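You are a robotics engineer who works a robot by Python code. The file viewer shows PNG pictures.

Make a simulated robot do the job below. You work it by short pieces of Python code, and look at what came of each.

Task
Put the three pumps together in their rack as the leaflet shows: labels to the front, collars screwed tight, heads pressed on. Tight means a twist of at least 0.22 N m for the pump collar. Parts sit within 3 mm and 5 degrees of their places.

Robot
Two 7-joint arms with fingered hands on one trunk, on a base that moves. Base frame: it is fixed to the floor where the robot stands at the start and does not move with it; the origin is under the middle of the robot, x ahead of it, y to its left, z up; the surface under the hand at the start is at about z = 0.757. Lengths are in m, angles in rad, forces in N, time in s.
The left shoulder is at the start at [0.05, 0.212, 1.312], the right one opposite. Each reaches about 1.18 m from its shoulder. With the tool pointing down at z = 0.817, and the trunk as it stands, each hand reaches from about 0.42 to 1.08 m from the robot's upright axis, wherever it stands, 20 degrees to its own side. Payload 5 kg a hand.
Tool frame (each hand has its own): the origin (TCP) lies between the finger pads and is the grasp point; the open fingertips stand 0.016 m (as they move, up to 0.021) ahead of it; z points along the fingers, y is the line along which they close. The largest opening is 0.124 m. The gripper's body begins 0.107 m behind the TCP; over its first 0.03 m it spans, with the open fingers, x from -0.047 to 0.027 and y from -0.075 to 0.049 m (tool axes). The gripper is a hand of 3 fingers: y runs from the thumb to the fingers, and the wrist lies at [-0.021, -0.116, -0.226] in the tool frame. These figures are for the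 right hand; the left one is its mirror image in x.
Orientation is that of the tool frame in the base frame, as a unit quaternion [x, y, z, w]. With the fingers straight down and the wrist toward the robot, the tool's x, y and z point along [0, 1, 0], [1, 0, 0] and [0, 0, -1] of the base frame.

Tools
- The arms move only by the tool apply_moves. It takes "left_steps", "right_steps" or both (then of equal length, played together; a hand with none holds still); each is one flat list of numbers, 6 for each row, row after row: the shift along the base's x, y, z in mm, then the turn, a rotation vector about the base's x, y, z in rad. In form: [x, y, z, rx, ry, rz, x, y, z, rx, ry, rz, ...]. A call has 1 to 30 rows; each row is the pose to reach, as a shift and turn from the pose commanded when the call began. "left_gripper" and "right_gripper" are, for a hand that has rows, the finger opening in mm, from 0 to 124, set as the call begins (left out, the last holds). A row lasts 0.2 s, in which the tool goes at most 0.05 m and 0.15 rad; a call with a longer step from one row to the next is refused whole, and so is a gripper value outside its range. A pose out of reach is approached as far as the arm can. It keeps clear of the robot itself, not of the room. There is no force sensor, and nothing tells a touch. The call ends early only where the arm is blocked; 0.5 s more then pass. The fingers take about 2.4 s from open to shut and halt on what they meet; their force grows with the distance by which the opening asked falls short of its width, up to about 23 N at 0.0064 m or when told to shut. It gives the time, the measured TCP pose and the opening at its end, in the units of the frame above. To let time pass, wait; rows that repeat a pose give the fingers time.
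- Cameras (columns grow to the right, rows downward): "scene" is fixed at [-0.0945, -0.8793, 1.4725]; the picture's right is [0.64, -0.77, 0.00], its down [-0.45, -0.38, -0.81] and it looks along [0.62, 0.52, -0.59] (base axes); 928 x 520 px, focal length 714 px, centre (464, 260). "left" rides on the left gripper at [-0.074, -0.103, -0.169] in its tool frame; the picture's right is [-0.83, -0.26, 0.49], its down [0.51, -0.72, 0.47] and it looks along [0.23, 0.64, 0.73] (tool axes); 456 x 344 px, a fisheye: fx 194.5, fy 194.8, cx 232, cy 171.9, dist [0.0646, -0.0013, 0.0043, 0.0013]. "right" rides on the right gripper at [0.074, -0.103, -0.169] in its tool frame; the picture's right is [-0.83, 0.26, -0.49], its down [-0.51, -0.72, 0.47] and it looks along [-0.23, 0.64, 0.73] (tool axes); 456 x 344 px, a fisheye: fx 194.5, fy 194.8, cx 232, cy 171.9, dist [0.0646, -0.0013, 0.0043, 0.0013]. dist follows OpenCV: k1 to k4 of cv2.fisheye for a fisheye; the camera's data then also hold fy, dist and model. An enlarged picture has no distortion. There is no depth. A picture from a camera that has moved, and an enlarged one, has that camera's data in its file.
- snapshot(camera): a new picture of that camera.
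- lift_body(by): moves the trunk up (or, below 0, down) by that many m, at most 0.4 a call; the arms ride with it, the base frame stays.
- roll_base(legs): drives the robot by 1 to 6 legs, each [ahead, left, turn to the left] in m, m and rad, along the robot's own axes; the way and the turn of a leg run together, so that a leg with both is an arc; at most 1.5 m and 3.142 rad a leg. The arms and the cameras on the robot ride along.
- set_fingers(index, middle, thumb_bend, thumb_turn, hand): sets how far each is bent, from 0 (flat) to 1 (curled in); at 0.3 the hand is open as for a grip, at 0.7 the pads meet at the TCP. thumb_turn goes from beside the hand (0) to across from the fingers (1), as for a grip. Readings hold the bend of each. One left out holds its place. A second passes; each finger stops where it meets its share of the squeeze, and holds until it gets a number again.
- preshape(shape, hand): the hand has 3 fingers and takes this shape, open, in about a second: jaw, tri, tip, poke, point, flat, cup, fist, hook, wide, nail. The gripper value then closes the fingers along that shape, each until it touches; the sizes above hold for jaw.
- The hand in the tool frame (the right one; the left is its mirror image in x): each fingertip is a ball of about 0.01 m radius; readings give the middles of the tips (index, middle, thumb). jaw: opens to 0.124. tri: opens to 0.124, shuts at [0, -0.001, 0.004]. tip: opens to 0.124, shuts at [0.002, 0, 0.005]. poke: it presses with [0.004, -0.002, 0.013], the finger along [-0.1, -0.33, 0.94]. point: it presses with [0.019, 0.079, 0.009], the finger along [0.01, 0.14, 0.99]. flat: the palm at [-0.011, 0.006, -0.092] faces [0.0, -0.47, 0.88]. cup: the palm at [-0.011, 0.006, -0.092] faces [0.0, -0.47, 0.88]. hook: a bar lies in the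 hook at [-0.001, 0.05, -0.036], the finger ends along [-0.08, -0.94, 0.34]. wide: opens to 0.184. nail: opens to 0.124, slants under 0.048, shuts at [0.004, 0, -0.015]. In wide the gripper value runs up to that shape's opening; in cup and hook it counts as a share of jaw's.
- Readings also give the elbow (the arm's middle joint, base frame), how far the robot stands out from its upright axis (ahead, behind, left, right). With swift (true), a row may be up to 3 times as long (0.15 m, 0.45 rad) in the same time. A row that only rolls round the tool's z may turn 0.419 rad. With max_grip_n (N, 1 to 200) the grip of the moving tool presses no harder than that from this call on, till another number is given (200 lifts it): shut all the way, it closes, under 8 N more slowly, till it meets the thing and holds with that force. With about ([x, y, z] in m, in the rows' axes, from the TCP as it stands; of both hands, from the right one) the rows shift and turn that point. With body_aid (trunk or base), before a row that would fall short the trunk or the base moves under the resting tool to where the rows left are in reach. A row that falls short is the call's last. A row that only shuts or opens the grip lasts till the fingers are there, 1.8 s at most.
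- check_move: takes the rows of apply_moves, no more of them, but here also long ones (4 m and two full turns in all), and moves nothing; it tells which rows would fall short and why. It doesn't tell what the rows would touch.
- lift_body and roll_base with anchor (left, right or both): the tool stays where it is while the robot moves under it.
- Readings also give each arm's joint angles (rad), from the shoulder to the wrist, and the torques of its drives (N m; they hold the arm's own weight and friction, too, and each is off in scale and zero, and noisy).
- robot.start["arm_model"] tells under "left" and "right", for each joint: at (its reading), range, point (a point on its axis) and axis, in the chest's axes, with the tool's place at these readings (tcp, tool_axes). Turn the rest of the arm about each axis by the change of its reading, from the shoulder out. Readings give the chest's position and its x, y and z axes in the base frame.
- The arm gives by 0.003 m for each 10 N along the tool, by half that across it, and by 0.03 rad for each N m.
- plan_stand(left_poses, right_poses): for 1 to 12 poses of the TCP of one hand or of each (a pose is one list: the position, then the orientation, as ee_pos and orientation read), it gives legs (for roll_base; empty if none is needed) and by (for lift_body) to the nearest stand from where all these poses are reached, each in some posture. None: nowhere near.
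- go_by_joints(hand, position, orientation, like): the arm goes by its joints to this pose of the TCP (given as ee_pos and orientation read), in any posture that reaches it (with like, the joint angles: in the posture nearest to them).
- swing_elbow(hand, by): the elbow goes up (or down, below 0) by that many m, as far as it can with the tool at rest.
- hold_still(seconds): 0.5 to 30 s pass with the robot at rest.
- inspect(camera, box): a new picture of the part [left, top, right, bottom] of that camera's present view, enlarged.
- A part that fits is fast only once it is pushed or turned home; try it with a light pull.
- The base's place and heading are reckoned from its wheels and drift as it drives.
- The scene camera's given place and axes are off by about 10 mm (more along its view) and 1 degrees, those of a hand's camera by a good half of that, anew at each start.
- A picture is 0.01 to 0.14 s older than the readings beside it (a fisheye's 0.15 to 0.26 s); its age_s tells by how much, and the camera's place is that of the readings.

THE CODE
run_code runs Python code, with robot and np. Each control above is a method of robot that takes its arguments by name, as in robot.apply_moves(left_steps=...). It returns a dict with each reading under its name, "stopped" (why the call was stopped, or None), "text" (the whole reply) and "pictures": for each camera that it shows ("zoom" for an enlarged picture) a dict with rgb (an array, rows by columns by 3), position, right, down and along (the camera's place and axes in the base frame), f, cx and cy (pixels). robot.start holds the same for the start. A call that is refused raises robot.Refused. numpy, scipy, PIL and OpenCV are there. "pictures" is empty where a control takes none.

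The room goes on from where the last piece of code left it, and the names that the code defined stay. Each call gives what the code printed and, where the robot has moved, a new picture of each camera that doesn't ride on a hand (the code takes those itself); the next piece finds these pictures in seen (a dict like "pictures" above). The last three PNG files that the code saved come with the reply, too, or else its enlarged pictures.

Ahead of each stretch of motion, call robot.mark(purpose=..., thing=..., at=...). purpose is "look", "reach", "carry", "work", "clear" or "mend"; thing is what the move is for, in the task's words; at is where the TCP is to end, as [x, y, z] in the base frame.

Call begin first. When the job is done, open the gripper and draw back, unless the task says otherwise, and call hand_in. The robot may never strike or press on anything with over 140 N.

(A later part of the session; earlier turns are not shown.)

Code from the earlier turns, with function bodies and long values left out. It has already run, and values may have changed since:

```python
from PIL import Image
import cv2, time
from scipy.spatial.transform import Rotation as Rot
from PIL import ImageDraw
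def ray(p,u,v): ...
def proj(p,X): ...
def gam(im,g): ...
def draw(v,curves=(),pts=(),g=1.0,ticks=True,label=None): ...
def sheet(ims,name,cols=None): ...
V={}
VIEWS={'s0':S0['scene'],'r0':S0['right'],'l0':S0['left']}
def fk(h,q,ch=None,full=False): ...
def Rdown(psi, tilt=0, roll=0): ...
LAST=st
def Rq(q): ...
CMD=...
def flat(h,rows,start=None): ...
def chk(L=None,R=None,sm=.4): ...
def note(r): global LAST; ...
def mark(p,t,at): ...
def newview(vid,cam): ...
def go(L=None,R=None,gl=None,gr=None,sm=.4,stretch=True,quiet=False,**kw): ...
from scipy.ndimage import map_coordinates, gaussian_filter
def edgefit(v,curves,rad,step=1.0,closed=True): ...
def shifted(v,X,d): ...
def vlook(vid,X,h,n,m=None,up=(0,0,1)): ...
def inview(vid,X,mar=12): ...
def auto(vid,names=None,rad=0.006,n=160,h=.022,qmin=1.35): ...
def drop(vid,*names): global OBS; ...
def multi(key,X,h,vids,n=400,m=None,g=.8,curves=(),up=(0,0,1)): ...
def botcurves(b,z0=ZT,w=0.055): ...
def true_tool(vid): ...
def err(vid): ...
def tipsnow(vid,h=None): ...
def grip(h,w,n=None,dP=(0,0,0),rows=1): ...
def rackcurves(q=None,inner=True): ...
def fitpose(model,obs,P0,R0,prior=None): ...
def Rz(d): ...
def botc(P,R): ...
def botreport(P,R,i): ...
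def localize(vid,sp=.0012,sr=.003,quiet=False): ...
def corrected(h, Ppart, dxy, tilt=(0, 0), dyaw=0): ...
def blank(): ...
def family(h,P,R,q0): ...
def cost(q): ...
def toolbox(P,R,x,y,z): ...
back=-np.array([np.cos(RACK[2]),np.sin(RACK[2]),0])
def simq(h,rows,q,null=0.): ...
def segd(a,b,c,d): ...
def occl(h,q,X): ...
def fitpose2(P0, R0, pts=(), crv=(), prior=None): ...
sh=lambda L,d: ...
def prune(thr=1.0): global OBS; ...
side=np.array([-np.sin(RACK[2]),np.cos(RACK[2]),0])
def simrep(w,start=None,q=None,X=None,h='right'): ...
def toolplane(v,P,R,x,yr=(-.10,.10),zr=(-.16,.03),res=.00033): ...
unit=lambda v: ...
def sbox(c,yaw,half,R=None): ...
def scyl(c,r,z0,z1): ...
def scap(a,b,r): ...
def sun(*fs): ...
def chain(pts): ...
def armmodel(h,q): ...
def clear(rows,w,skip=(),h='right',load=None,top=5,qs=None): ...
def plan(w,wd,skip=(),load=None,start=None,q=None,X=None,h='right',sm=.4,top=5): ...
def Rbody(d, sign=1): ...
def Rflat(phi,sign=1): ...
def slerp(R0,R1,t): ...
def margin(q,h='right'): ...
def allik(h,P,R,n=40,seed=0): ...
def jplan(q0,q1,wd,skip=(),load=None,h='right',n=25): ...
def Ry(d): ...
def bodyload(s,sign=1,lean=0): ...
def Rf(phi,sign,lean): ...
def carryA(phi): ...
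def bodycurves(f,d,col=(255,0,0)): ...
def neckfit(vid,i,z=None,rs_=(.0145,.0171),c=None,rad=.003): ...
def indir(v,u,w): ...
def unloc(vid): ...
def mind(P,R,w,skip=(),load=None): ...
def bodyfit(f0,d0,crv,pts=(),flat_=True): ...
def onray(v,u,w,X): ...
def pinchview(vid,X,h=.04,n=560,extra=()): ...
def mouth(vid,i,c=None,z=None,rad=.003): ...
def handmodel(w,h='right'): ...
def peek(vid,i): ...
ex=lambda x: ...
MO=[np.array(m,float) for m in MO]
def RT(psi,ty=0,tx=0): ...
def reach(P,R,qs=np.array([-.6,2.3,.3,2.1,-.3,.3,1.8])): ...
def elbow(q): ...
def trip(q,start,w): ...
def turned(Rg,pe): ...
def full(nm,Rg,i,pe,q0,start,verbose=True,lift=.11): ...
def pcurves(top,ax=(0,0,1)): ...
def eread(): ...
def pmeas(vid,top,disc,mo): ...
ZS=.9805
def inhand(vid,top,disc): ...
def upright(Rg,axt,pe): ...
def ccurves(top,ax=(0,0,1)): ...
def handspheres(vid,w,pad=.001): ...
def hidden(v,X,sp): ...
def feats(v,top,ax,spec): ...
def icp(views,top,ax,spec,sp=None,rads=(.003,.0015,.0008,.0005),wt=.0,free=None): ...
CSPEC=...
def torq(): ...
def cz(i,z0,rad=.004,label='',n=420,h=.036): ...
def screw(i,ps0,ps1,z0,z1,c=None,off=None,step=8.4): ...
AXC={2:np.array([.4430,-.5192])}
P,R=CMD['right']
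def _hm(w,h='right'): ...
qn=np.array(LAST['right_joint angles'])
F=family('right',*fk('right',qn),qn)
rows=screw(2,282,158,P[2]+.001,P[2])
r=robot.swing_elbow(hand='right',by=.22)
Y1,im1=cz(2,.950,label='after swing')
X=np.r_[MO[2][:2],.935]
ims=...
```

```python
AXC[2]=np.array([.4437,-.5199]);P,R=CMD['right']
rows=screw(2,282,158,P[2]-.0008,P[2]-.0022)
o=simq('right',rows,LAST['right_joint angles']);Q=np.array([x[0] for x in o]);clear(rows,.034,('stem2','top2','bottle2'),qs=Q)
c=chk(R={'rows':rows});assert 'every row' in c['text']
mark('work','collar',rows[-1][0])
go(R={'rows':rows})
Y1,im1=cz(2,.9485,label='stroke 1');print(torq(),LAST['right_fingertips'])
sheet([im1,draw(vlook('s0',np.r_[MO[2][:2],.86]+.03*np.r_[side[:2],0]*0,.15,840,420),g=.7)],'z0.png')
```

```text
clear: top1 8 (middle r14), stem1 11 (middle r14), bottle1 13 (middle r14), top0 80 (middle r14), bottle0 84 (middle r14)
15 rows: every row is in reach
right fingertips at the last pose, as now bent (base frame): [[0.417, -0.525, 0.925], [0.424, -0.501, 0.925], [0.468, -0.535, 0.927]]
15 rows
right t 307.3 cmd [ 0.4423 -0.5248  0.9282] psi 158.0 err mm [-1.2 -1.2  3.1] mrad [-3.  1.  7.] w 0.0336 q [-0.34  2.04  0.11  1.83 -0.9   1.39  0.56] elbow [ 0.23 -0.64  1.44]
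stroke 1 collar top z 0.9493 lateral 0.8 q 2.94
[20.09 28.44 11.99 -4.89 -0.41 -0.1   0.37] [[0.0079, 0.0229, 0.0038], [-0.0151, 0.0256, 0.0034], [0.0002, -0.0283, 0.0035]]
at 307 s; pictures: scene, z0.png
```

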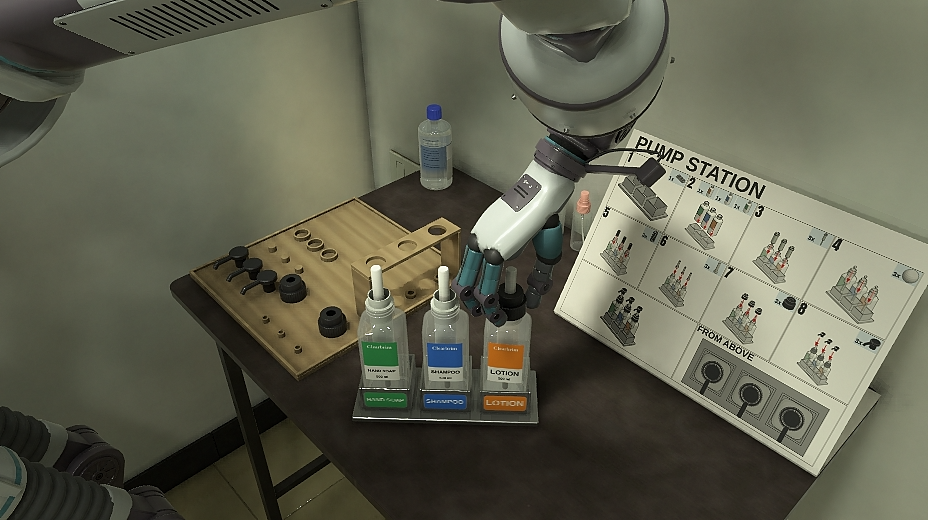

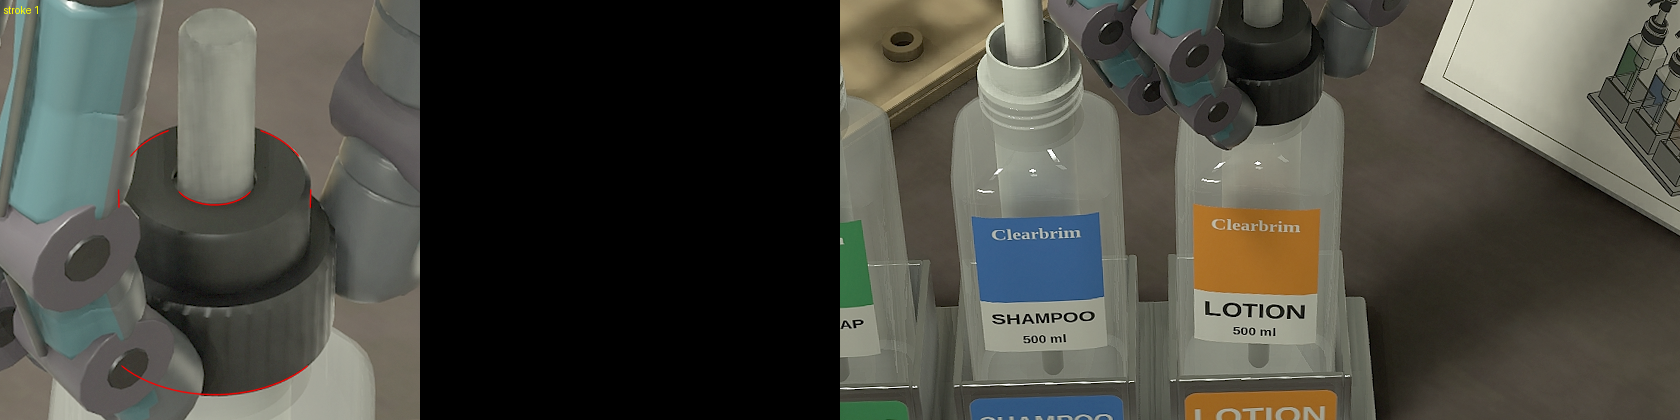

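```python
def prot(i,z0,label=''):
    X=np.r_[MO[i][:2],z0];Y,_=cz(i,z0,label=label,n=500,h=.042)
    v=vlook('s0',np.r_[MO[i][:2],.958],.04,480);S=np.r_[Y[:2],ZS];up=np.array([0,0,1.])
    cur=[feats(v,S,up,[('arc',.0051,0,0,359,30)])[0]]+[x for x in np.split(feats(v,S,up,[('side',.0065,-.003,-.015,8)])[0],2)]
    d,q=edgefit(v,cur,.003/.04*240);u=proj(v,S)+d;r_=ray(v,*u);o=v['position'];hd=unit(np.r_[(X-o)[:2],0]);Z=o+r_*((X-o)@hd)/(r_@hd)
    print('   stem top %.4f  stands out %.2f mm'%(Z[2],1000*(Z[2]-Y[2])))
    return Z[2]-Y[2],draw(v,[c+(Z-S) for c in cur]+[feats(v,Y,up,[s])[0] for s in[('arc',.0209,-.0306,-50,50,24),('arc',.007,0,-60,60,12),('arc',.0159,-.0004,210,245,12)]],g=.55,label='%s %.1f'%(label,1000*(Z[2]-Y[2])))
RB={'L':[348,385,408,428],'R':[484,385,544,428]}
for i in range(3):
    u=proj(VIEWS['s0'],np.r_[MO[i][:2]-.03*np.r_[back][:2],.865]);RB[f'b{i}']=[int(u[0])-20,int(u[1])-14,int(u[0])+20,int(u[1])+16]
def crop(k): 
    z=robot.inspect(camera='scene',box=RB[k])['pictures']['zoom'];return z['rgb'],z['f']
REF={k:crop(k) for k in RB}
def shifts(keys=None):
    o={}
    for k in keys or RB:
        a=cv2.cvtColor(REF[k][0],cv2.COLOR_RGB2GRAY).astype(np.float32);b=cv2.cvtColor(crop(k)[0],cv2.COLOR_RGB2GRAY).astype(np.float32)
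        a=cv2.GaussianBlur(a,(0,0),2)-cv2.GaussianBlur(a,(0,0),8);b=cv2.GaussianBlur(b,(0,0),2)-cv2.GaussianBlur(b,(0,0),8)
        m=int(.22*min(a.shape));res=cv2.matchTemplate(b,a[m:-m,m:-m],cv2.TM_CCOEFF_NORMED);_,mx,_,loc=cv2.minMaxLoc(res)
        o[k]=(round((loc[0]-m)*900/REF[k][1],1),round((loc[1]-m)*900/REF[k][1],1),round(mx,2))
    print('   shifts mm',o);return o
p1,im=prot(2,.9493,'stroke 1')
sheet([im]+[Image.fromarray(REF[k][0]).resize((400,300)) for k in RB],'z0.png',3);print(RB)
```

```text
stroke 1 collar top z 0.9494 lateral 0.8 q 2.95
   stem top 0.9820  stands out 32.68 mm
{'L': [348, 385, 408, 428], 'R': [484, 385, 544, 428], 'b0': [360, 341, 400, 371], 'b1': [424, 342, 464, 372], 'b2': [487, 344, 527, 374]}
at 307 s; pictures: z0.png
```

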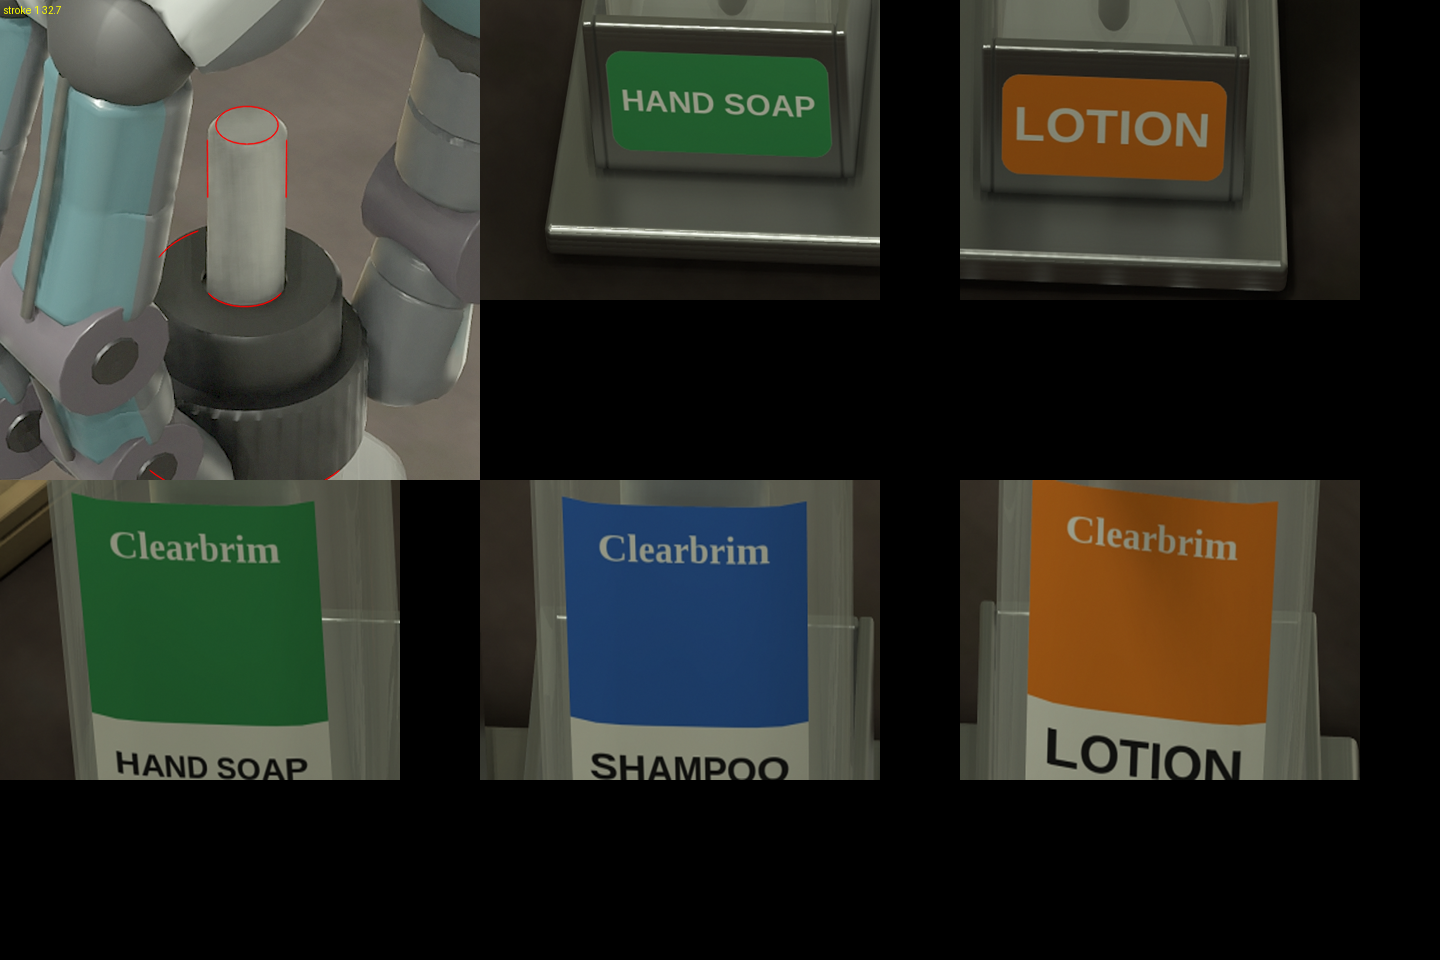

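```python
GOFF=np.array([-.0048,.0002,0])
def psinow(): 
    R=CMD['right'][1];p=np.degrees(np.arctan2(R[1,1],R[0,1]));return p+360 if p<-35 else p
def pose_at(i,ps,z):
    Rr=Rdown(ps);Pp=np.r_[AXC[i][:2],0]-Rr@np.r_[GOFF[:2],0];Pp[2]=z;return Pp,Rr
def wind_back(i,ps1,z1,N,wo=50):
    ps0=psinow();z0=CMD['right'][0][2]
    grip('right',wo,None)
    rows=screw(i,ps0,ps1,z0,z1);rows=[(np.r_[p[:2],z0+(z1-z0)*min(1,(k+1)/3)],r_) for k,(p,r_) in enumerate(rows)]
    c=robot.check_move(right_steps=flat('right',rows));assert 'every row' in c['text'],c['text']
    go(R={'rows':rows})
    r=grip('right',0,N,rows=3);assert .026<r['right_gripper_width']<.043,r['right_gripper_width']
def stroke(i,ps1,dz,pre=0):
    ps0=psinow();z0=CMD['right'][0][2]
    rows=screw(i,ps0,ps1,z0-pre,z0-pre-dz)
    c=robot.check_move(right_steps=flat('right',rows));assert 'every row' in c['text'],c['text']
    go(R={'rows':rows});print('   torques',torq())
rows=screw(2,158,318,.933,.933);o=simq('right',rows,LAST['right_joint angles']);Q=np.array([x[0] for x in o]);print(np.round(Q[-1],2),max(x[1] for x in o));clear(rows,.05,('stem2','top2','bottle2'),qs=Q)
mark('work','collar',pose_at(2,162,.930)[0])
wind_back(2,316,.9325,4)
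pa,ima=prot(2,.949,'regrip')
stroke(2,162,.0017,.0003)
p2_,im=prot(2,.9477,'stroke 2');shifts()
sheet([ima,im],'z0.png')
```

```text
[ 0.04  2.2  -0.48  2.4  -2.7   0.85 -0.78] 5.4582172438945274e-06
  clear: top1 10 (thumb r19), stem1 11 (thumb r18), bottle1 16 (middle r0), top0 83 (middle r0), bottle0 84 (middle r0)
t 308.7 w 0.0495 tips [[0.0091, 0.0333, 0.0041], [-0.0149, 0.0348, 0.0052], [0.0008, -0.0353, 0.0034]]
19 rows
right t 313.0 cmd [ 0.4469 -0.5163  0.9325] psi -44.0 err mm [ 0.  -0.5  3.2] mrad [-2.  4.  3.] w 0.05 q [ 0.04  2.21 -0.47  2.4  -2.66  0.86 -0.78] elbow [ 0.18 -0.61  1.54]
t 314.7 w 0.0359 tips [[0.0089, 0.0259, 0.004], [-0.0149, 0.0275, 0.0053], [0.0, -0.03, 0.0033]]
regrip collar top z 0.9482 lateral 1.0 q 3.63
   stem top 0.9809  stands out 32.66 mm
19 rows
right t 319.0 cmd [ 0.4424 -0.5245  0.9305] psi 162.0 err mm [-0.1  1.   2. ] mrad [-0. -3. -1.] w 0.0335 q [-0.33  2.04  0.13  1.84 -0.94  1.42  0.53] elbow [ 0.23 -0.64  1.43]
   torques [22.11 28.78 13.32 -4.47  0.01  0.69  0.58]
stroke 2 collar top z 0.9493 lateral 1.2 q 2.88
   stem top 0.9838  stands out 34.46 mm
   shifts mm {'L': (0.0, 0.0, 1.0), 'R': (0.0, 0.0, 1.0), 'b0': (0.0, 0.0, 1.0), 'b1': (0.0, 0.0, 1.0), 'b2': (0.5, -0.9, 0.81)}
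at 319 s; pictures: scene, z0.png
```

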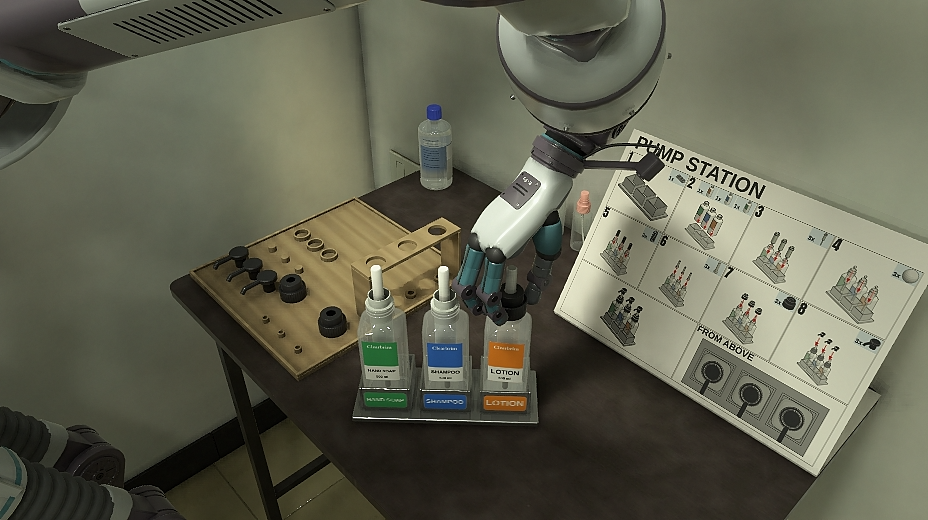

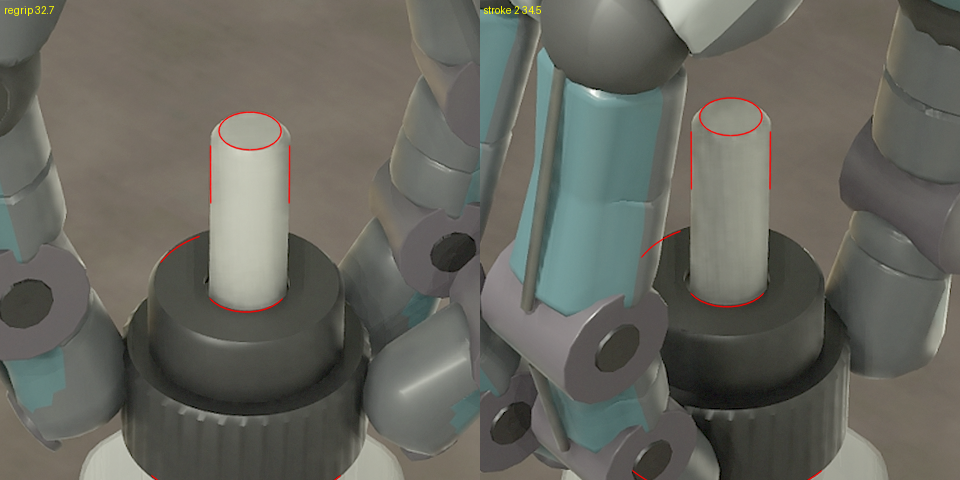

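```python
AXC[2]=AXC[2]+[-.0012,.0001]
wind_back(2,316,.9303,4)
pa,ima=prot(2,.947,'regrip')
stroke(2,162,.0018,.0005)
p3,im=prot(2,.946,'stroke 3');shifts()
sheet([ima,im],'z0.png')
```

```text
t 320.3 w 0.0494 tips [[0.0087, 0.0355, 0.0052], [-0.0143, 0.035, 0.0045], [0.0, -0.0359, 0.0045]]
19 rows
right t 324.6 cmd [ 0.4457 -0.5162  0.9303] psi -44.0 err mm [-0.7  1.2  0.9] mrad [0. 0. 3.] w 0.0495 q [ 0.05  2.2  -0.48  2.41 -2.67  0.87 -0.78] elbow [ 0.17 -0.61  1.53]
t 325.9 w 0.0348 tips [[0.0092, 0.025, 0.0052], [-0.015, 0.0271, 0.0045], [-0.0002, -0.03, 0.0042]]
regrip collar top z 0.9464 lateral -0.6 q 3.43
   stem top 0.9806  stands out 34.19 mm
19 rows
right t 330.3 cmd [ 0.4412 -0.5244  0.928 ] psi 162.0 err mm [-1.5 -0.2  1.9] mrad [-2.  3.  3.] w 0.0353 q [-0.35  2.02  0.14  1.84 -0.96  1.42  0.54] elbow [ 0.23 -0.64  1.43]
   torques [22.63 28.86 13.95 -3.5   0.2   1.09  0.55]
stroke 3 collar top z 0.9443 lateral 0.7 q 2.92
   stem top 0.9800  stands out 35.70 mm
   shifts mm {'L': (0.0, 0.0, 1.0), 'R': (0.0, 0.0, 1.0), 'b0': (0.0, 0.0, 1.0), 'b1': (0.0, 0.0, 1.0), 'b2': (-0.1, 0.9, 0.85)}
at 330 s; pictures: scene, z0.png
```

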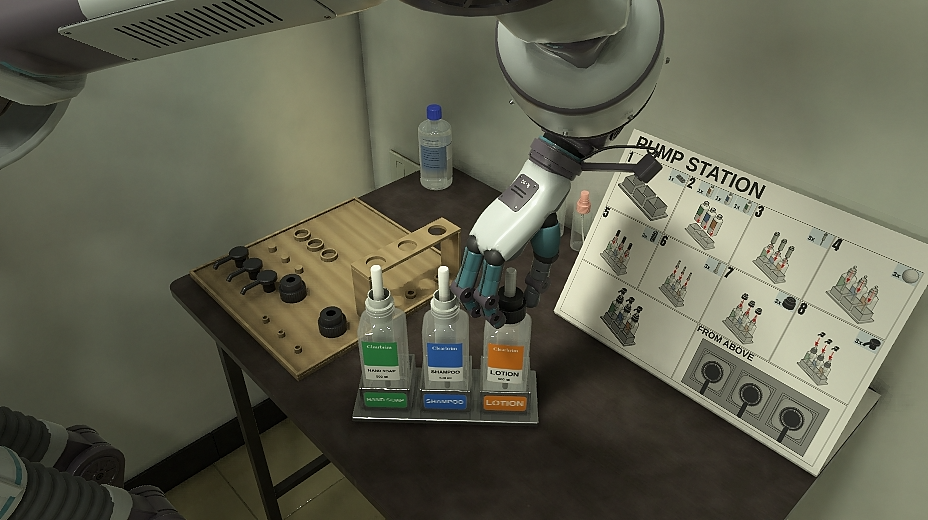

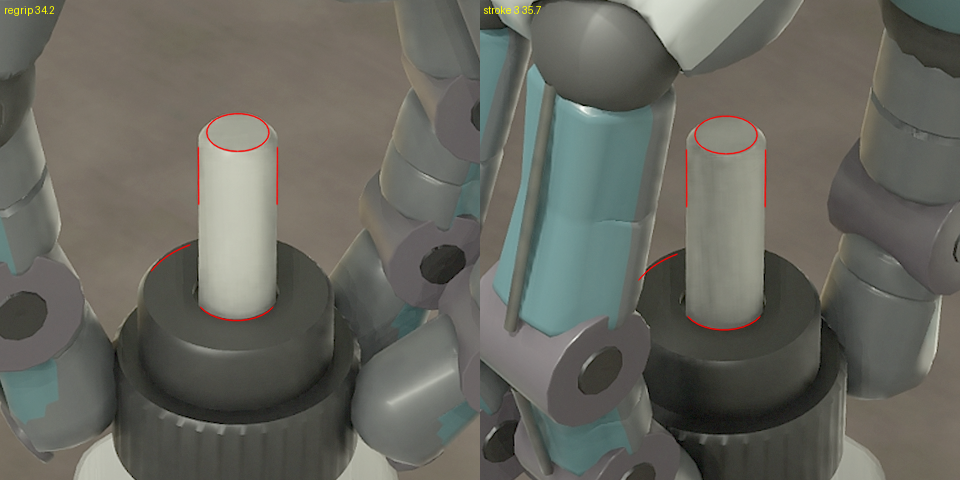

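```python
wind_back(2,316,.9290,4)
pa,ima=prot(2,.945,'regrip')
stroke(2,162,.0016,.0005)
p4,im=prot(2,.9435,'stroke 4');shifts()
sheet([ima,im],'z0.png')
```

```text
t 331.8 w 0.0486 tips [[0.008, 0.0341, 0.0048], [-0.0156, 0.0338, 0.0049], [-0.0001, -0.0361, 0.0038]]
19 rows
right t 336.0 cmd [ 0.4457 -0.5162  0.929 ] psi -44.0 err mm [-0.4  1.2  1.4] mrad [-3.  3.  3.] w 0.0491 q [ 0.04  2.18 -0.47  2.4  -2.66  0.88 -0.79] elbow [ 0.17 -0.62  1.53]
t 337.5 w 0.0335 tips [[0.009, 0.0266, 0.0047], [-0.0161, 0.0271, 0.0043], [0.0001, -0.029, 0.0041]]
regrip collar top z 0.9454 lateral -0.1 q 3.44
   stem top 0.9814  stands out 35.93 mm
19 rows
right t 341.8 cmd [ 0.4412 -0.5244  0.9269] psi 162.0 err mm [-0.7 -0.1  1.4] mrad [ 6. -1. -2.] w 0.0353 q [-0.35  2.    0.16  1.84 -0.97  1.44  0.55] elbow [ 0.22 -0.65  1.42]
   torques [20.26 28.42 12.45 -3.8  -0.29  0.98  0.63]
stroke 4 collar top z 0.9417 lateral 1.2 q 3.01
   stem top 0.9789  stands out 37.17 mm
   shifts mm {'L': (0.0, 0.0, 1.0), 'R': (0.0, 0.0, 1.0), 'b0': (0.0, 0.0, 1.0), 'b1': (0.0, 0.0, 1.0), 'b2': (0.4, 1.5, 0.77)}
at 342 s; pictures: scene, z0.png
```

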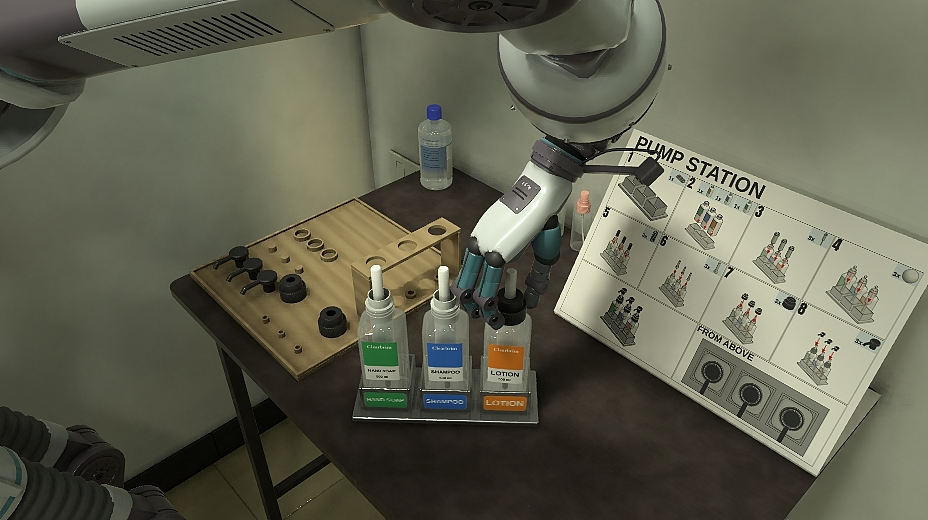

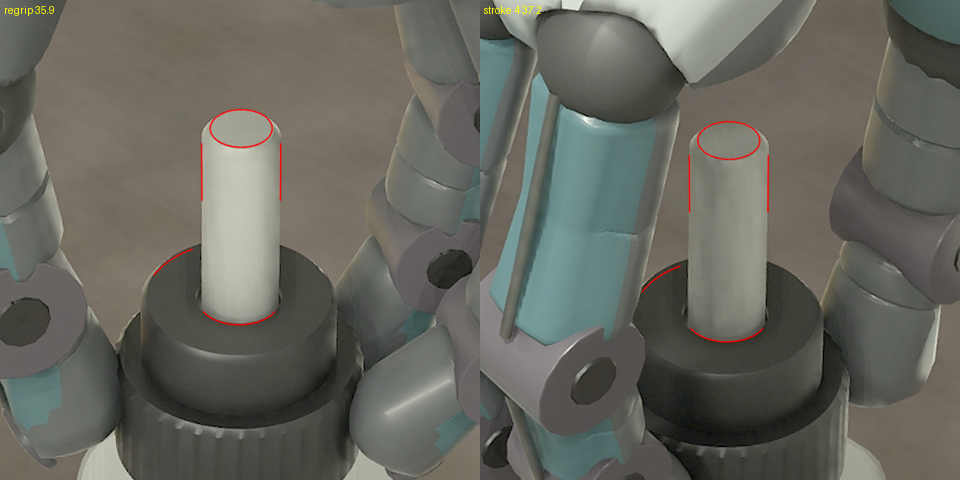

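```python
AXC[2]=AXC[2]+[.0002,.0004]
wind_back(2,316,.9275,4)
pa,ima=prot(2,.943,'regrip')
stroke(2,162,.0012,.0005)
p5,im=prot(2,.9425,'stroke 5');shifts();print(LAST['right_fingertips'])
sheet([ima,im],'z0.png')
```

```text
t 343.3 w 0.0502 tips [[0.0077, 0.0339, 0.0048], [-0.0165, 0.0349, 0.0051], [0.0007, -0.0363, 0.0041]]
19 rows
right t 347.5 cmd [ 0.4459 -0.5158  0.9275] psi -44.0 err mm [ 0.2 -1.   0.4] mrad [-1.  8.  1.] w 0.05 q [ 0.05  2.17 -0.47  2.4  -2.66  0.89 -0.81] elbow [ 0.17 -0.62  1.53]
t 349.0 w 0.0318 tips [[0.0082, 0.0255, 0.0048], [-0.0163, 0.0254, 0.005], [-0.0003, -0.0299, 0.0036]]
regrip collar top z 0.9435 lateral -0.1 q 3.45
   stem top 0.9811  stands out 37.57 mm
19 rows
right t 353.3 cmd [ 0.4414 -0.524   0.9258] psi 162.0 err mm [0.3 0.5 2.2] mrad [-3. -7.  0.] w 0.0318 q [-0.37  1.98  0.19  1.84 -0.99  1.44  0.56] elbow [ 0.22 -0.65  1.41]
   torques [21.7  27.57 13.67 -3.54 -0.01  0.99  0.64]
stroke 5 collar top z 0.9419 lateral 0.8 q 3.05
   stem top 0.9808  stands out 38.89 mm
   shifts mm {'L': (0.0, 0.0, 1.0), 'R': (0.0, 0.0, 1.0), 'b0': (0.0, 0.0, 1.0), 'b1': (0.0, 0.0, 1.0), 'b2': (0.0, 0.5, 0.89)}
[[0.0084, 0.0248, 0.0051], [-0.0163, 0.0254, 0.005], [-0.0003, -0.0299, 0.0036]]
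at 353 s; pictures: scene, z0.png
```

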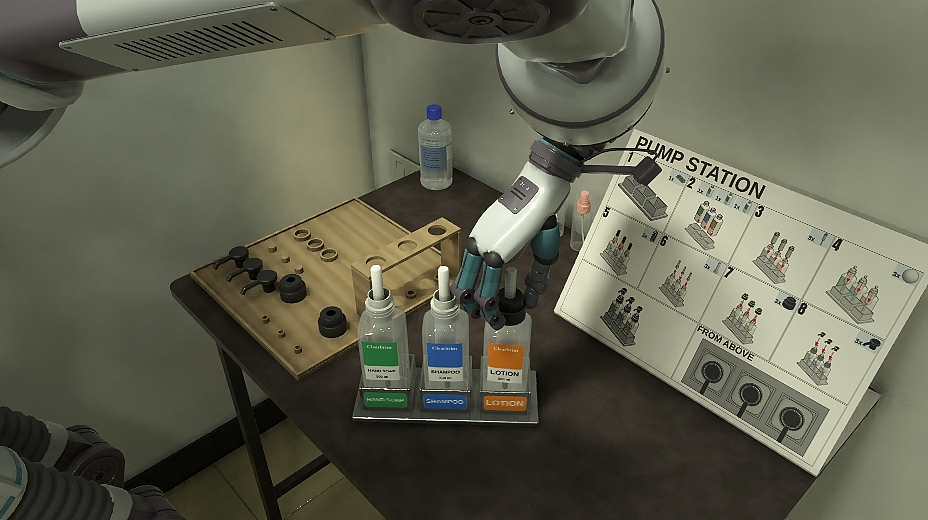

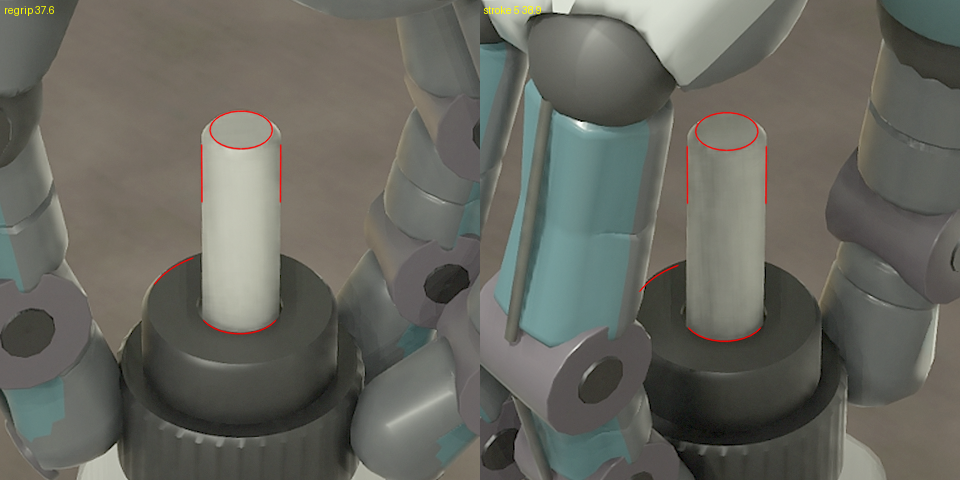

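```python
def unwrap(i,z0,vid='s0',Y=None,a0=-60,a1=60):
    # the skirt, unrolled: columns are world azimuths
    if Y is None: Y,_=cz(i,z0,label='')
    v=vlook(vid,Y-[0,0,.02],.028,700);c=v['position']-Y;az=np.degrees(np.arctan2(c[1],c[0]));A=np.arange(round(az)+a0,round(az)+a1,.2);Z=np.linspace(-.012,-.031,95)
    X=Y+np.stack([.021*np.cos(np.radians(A))[None]+0*Z[:,None],.021*np.sin(np.radians(A))[None]+0*Z[:,None],Z[:,None]+0*A[None]],-1)
    uv=proj(v,X).astype(np.float32)-.5;im=cv2.remap(v['rgb'],uv[...,0],uv[...,1],cv2.INTER_CUBIC);return A,im
def ribs(i,z0,label='',lo=-60,hi=60):
    A,im=unwrap(i,z0);g=np.log(im.astype(float).mean(2)+5)[20:85].mean(0);g=g-gaussian_filter(g,30);m=(A-A.mean()>lo)&(A-A.mean()<hi)
    c=(g*np.exp(-1j*np.radians(A)*36))[m].mean();ph=(-np.degrees(np.angle(c))/36)%10
    print('   rib phase %.1f strength %.3f'%(ph,abs(c)));I=Image.fromarray(gam(im,.5));ImageDraw.Draw(I).text((2,2),label+' %.1f'%ph,fill=(255,255,0));return ph,I
wind_back(2,305,.9262,4)
pa,ima=prot(2,.942,'regrip');pha,ra=ribs(2,.942,'a',-35,25)
stroke(2,250,.0004,.0003)
p6,im=prot(2,.9415,'stroke 6a');phb,rb=ribs(2,.9415,'b',-45,-5);shifts();print(LAST['right_fingertips'])
sheet([ima,im],'z0.png');sheet([ra,rb],'z1.png',1)
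```

```text
t 354.6 w 0.0473 tips [[0.0077, 0.035, 0.0046], [-0.0157, 0.0346, 0.0047], [0.0, -0.0363, 0.0049]]
18 rows
right t 358.7 cmd [ 0.4465 -0.5165  0.9262] psi -55.0 err mm [-0.4 -0.5  0.4] mrad [0. 0. 0.] w 0.0476 q [ 0.02  2.13 -0.38  2.4  -2.51  1.03 -0.75] elbow [ 0.18 -0.62  1.51]
t 359.9 w 0.0321 tips [[0.0094, 0.0256, 0.0045], [-0.0158, 0.0263, 0.0049], [0.0001, -0.0289, 0.0042]]
regrip collar top z 0.9421 lateral -0.6 q 3.56
   stem top 0.9812  stands out 39.15 mm
 collar top z 0.9420 lateral -0.6 q 3.59
   rib phase 9.9 strength 0.015
7 rows
right t 361.8 cmd [ 0.4473 -0.5209  0.9255] psi -110.0 err mm [-0.3 -0.7  1.2] mrad [-4.  1.  5.] w 0.0327 q [-0.29  2.09  0.08  2.22 -1.83  1.44 -0.25] elbow [ 0.23 -0.63  1.45]
   torques [20.29 24.72 10.84 -0.96 -0.44  0.83  0.6 ]
stroke 6a collar top z 0.9411 lateral -2.6 q 2.83
   stem top 0.9802  stands out 39.06 mm
 collar top z 0.9412 lateral -2.6 q 2.88
   rib phase 2.5 strength 0.025
   shifts mm {'L': (0.0, 0.0, 0.99), 'R': (0.0, 0.0, 1.0), 'b0': (0.0, 0.0, 1.0), 'b1': (0.0, 0.0, 1.0), 'b2': (-1.9, 0.8, 0.79)}
[[0.0084, 0.0237, 0.0045], [-0.0159, 0.0265, 0.0052], [0.0001, -0.0289, 0.0042]]
at 362 s; pictures: scene, z0.png, z1.png
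```

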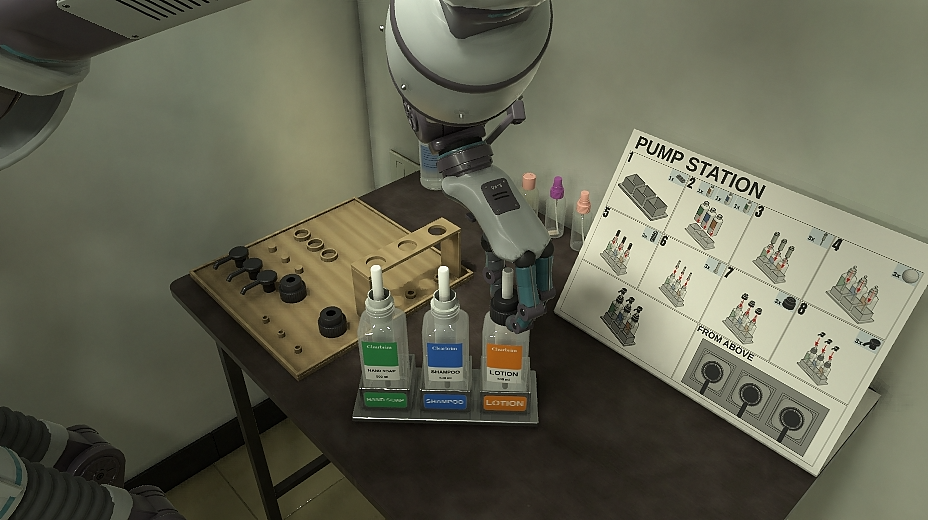

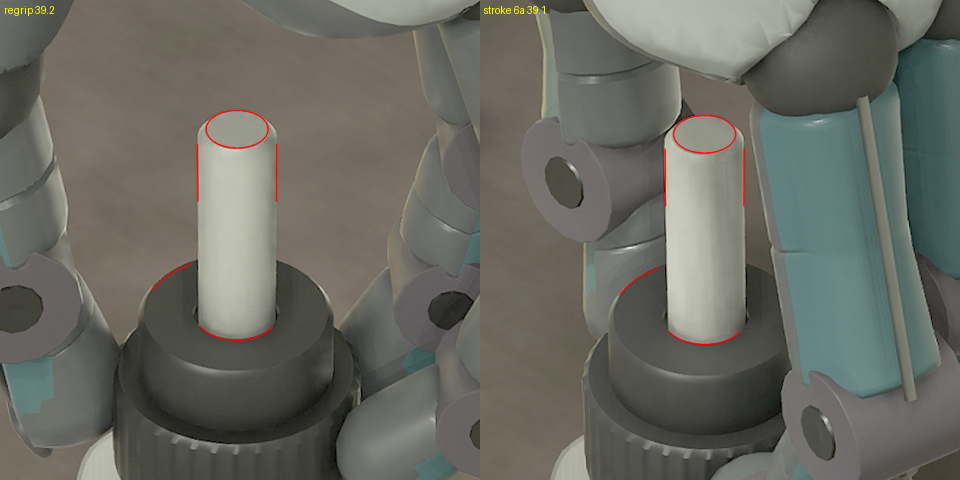

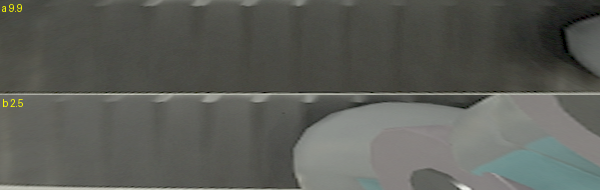

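```python
def hview(vid):
    newview(vid,'right');Pt,Rt=true_tool(vid);v=vlook(vid,Pt+Rt@np.array([-.005,0,.002]),.03,560,up=tuple(-Rt[:,2]));return draw(v,g=.5,label=vid)
def yawerr(): return 1000*Rot.from_matrix(Rq(LAST['right_orientation'])@CMD['right'][1].T).as_rotvec()[2]
h0=hview('h0')
r=grip('right',0,12,rows=2);h1=hview('h1');pha,ra=ribs(2,.9415,'12N',-45,-5);print(torq(),yawerr())
stroke(2,235,.0003,.0005)
h2=hview('h2');phb,rb=ribs(2,.9415,'after',-55,-15);shifts();print(LAST['right_fingertips'],yawerr())
sheet([h0,h1,h2],'z0.png');sheet([ra,rb],'z1.png',1)
```

```text
t 362.6 w 0.032 tips [[0.0096, 0.0222, 0.0039], [-0.0158, 0.0261, 0.0048], [0.0005, -0.0272, 0.0043]]
 collar top z 0.9410 lateral -2.6 q 2.82
   rib phase 2.7 strength 0.026
[20.65 25.7  11.52 -1.17 -0.71  0.99  0.67] -0.6260310448567586
2 rows
right t 363.5 cmd [ 0.4467 -0.522   0.9247] psi -125.0 err mm [ 0.8 -0.1  3.3] mrad [ 6. -2.  8.] w 0.0314 q [-0.34  2.09  0.14  2.15 -1.66  1.47 -0.12] elbow [ 0.24 -0.62  1.45]
   torques [19.15 24.42 10.96  0.71  0.45  1.2   0.61]
 collar top z 0.9407 lateral -3.2 q 2.32
   rib phase 1.0 strength 0.009
   shifts mm {'L': (0.0, 0.0, 0.99), 'R': (0.0, 0.0, 1.0), 'b0': (0.0, 0.0, 1.0), 'b1': (0.0, 0.0, 1.0), 'b2': (-2.1, 1.0, 0.76)}
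[[0.0092, 0.0207, 0.0042], [-0.015, 0.027, 0.0053], [-0.003, -0.0269, 0.0032]] 7.8392877264014444
at 363 s; pictures: scene, z0.png, z1.png
```

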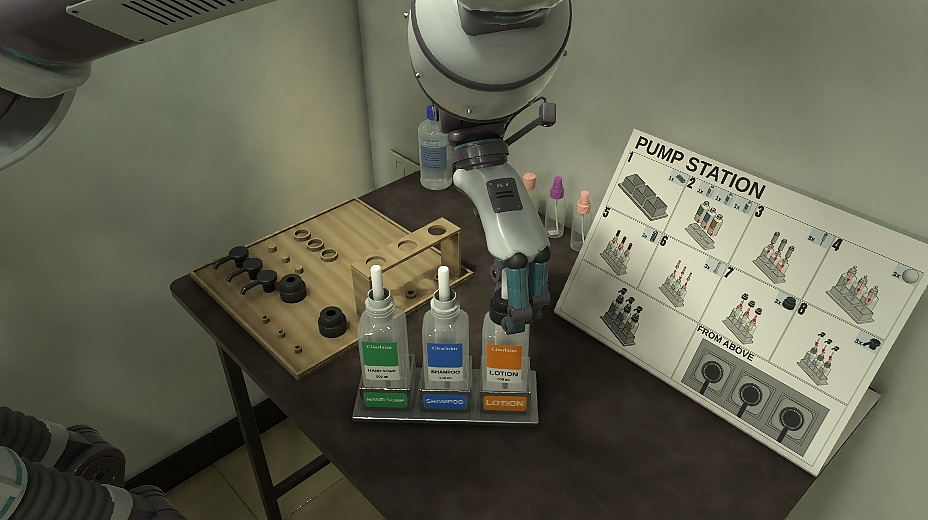

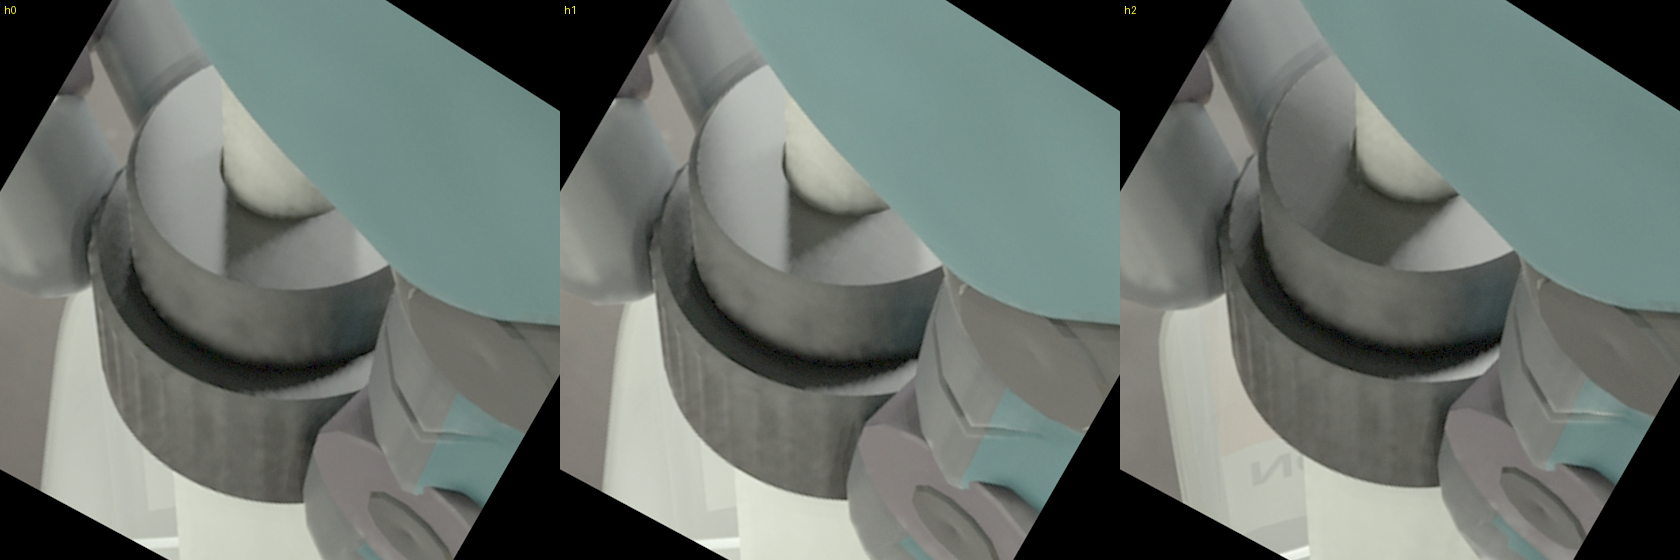

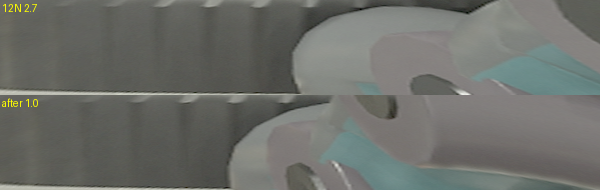

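```python
stroke(2,210,0,0)
h3=hview('h3');shifts();print(LAST['right_fingertips'],yawerr(),LAST['right_bend'])
v=vlook('s0',np.r_[MO[2][:2],.90],.09,560)
sheet([h2,h3,draw(v,g=.6)],'z0.png')
```

```text
3 rows
right t 364.5 cmd [ 0.4453 -0.5235  0.9247] psi -150.0 err mm [-0.2 -1.9  2.1] mrad [-3. -1. -0.] w 0.026 q [-0.39  2.08  0.21  2.02 -1.4   1.5   0.11] elbow [ 0.24 -0.63  1.44]
   torques [21.46 25.77 12.51 -0.65  0.27  0.25  0.33]
   shifts mm {'L': (0.0, 0.0, 1.0), 'R': (0.0, 0.0, 1.0), 'b0': (0.0, 0.0, 1.0), 'b1': (0.0, 0.0, 1.0), 'b2': (-6.2, -3.5, 0.32)}
[[0.0081, 0.0169, 0.0041], [-0.0139, 0.0234, 0.0056], [0.0035, -0.0187, 0.0024]] -0.025404326404152987 [0.67, 0.62, 0.62, 1.0]
at 364 s; pictures: scene, z0.png
```

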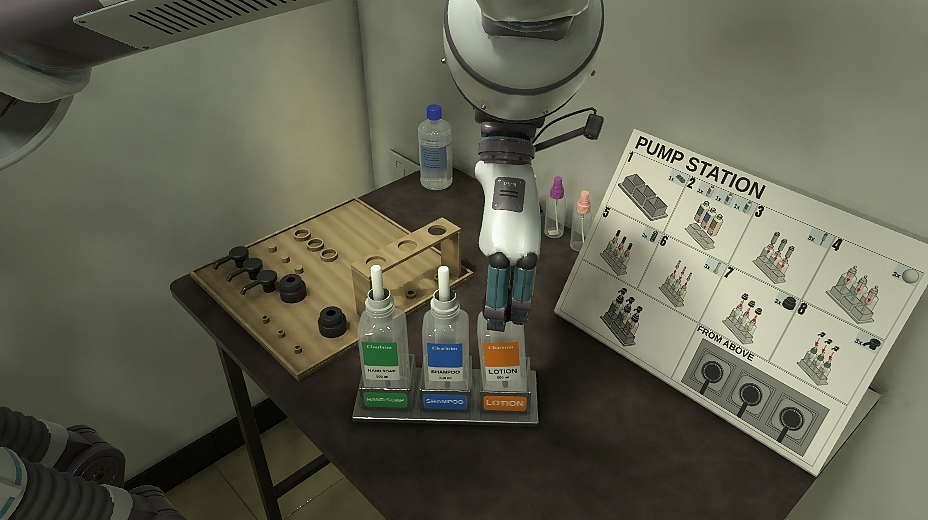

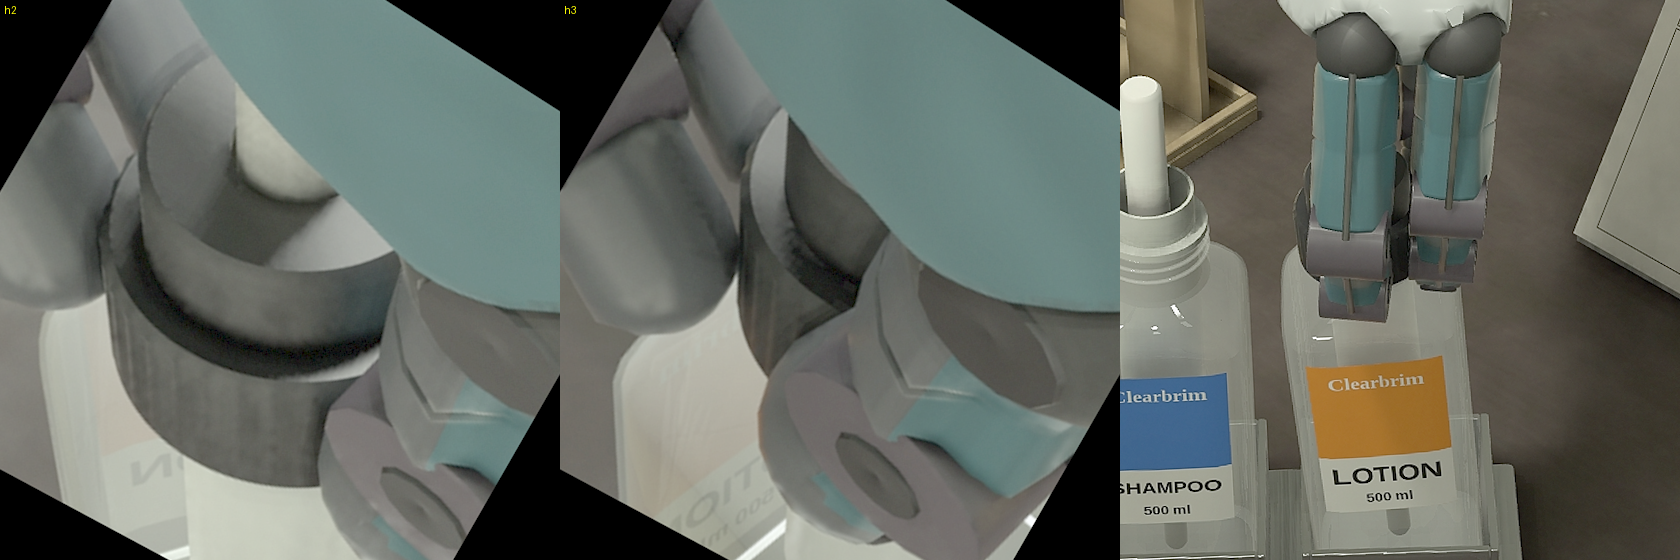

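```python
mark('mend','collar',CMD['right'][0])
grip('right',56,None)
print(torq(),yawerr(),eread());shifts()
v=vlook('s0',np.r_[MO[2][:2],.88],.11,600);newview('r101','right')
v2=vlook('r101',np.r_[MO[2][:2],.925],.05,600)
sheet([draw(v,g=.6),draw(v2,g=.55)],'z0.png')
```

```text
t 366.1 w 0.0549 tips [[0.0078, 0.0373, 0.0052], [-0.0163, 0.0372, 0.0047], [-0.0003, -0.0389, 0.0031]]
[22.51 26.25 13.38 -2.16 -0.52  0.98  0.63] 2.7057136369280426 [-0.0006  0.0007  0.0013]
   shifts mm {'L': (0.0, 0.0, 1.0), 'R': (0.0, 0.0, 1.0), 'b0': (0.0, 0.0, 0.99), 'b1': (0.0, 0.0, 0.99), 'b2': (2.0, 0.1, 0.38)}
at 366 s; pictures: scene, z0.png
```

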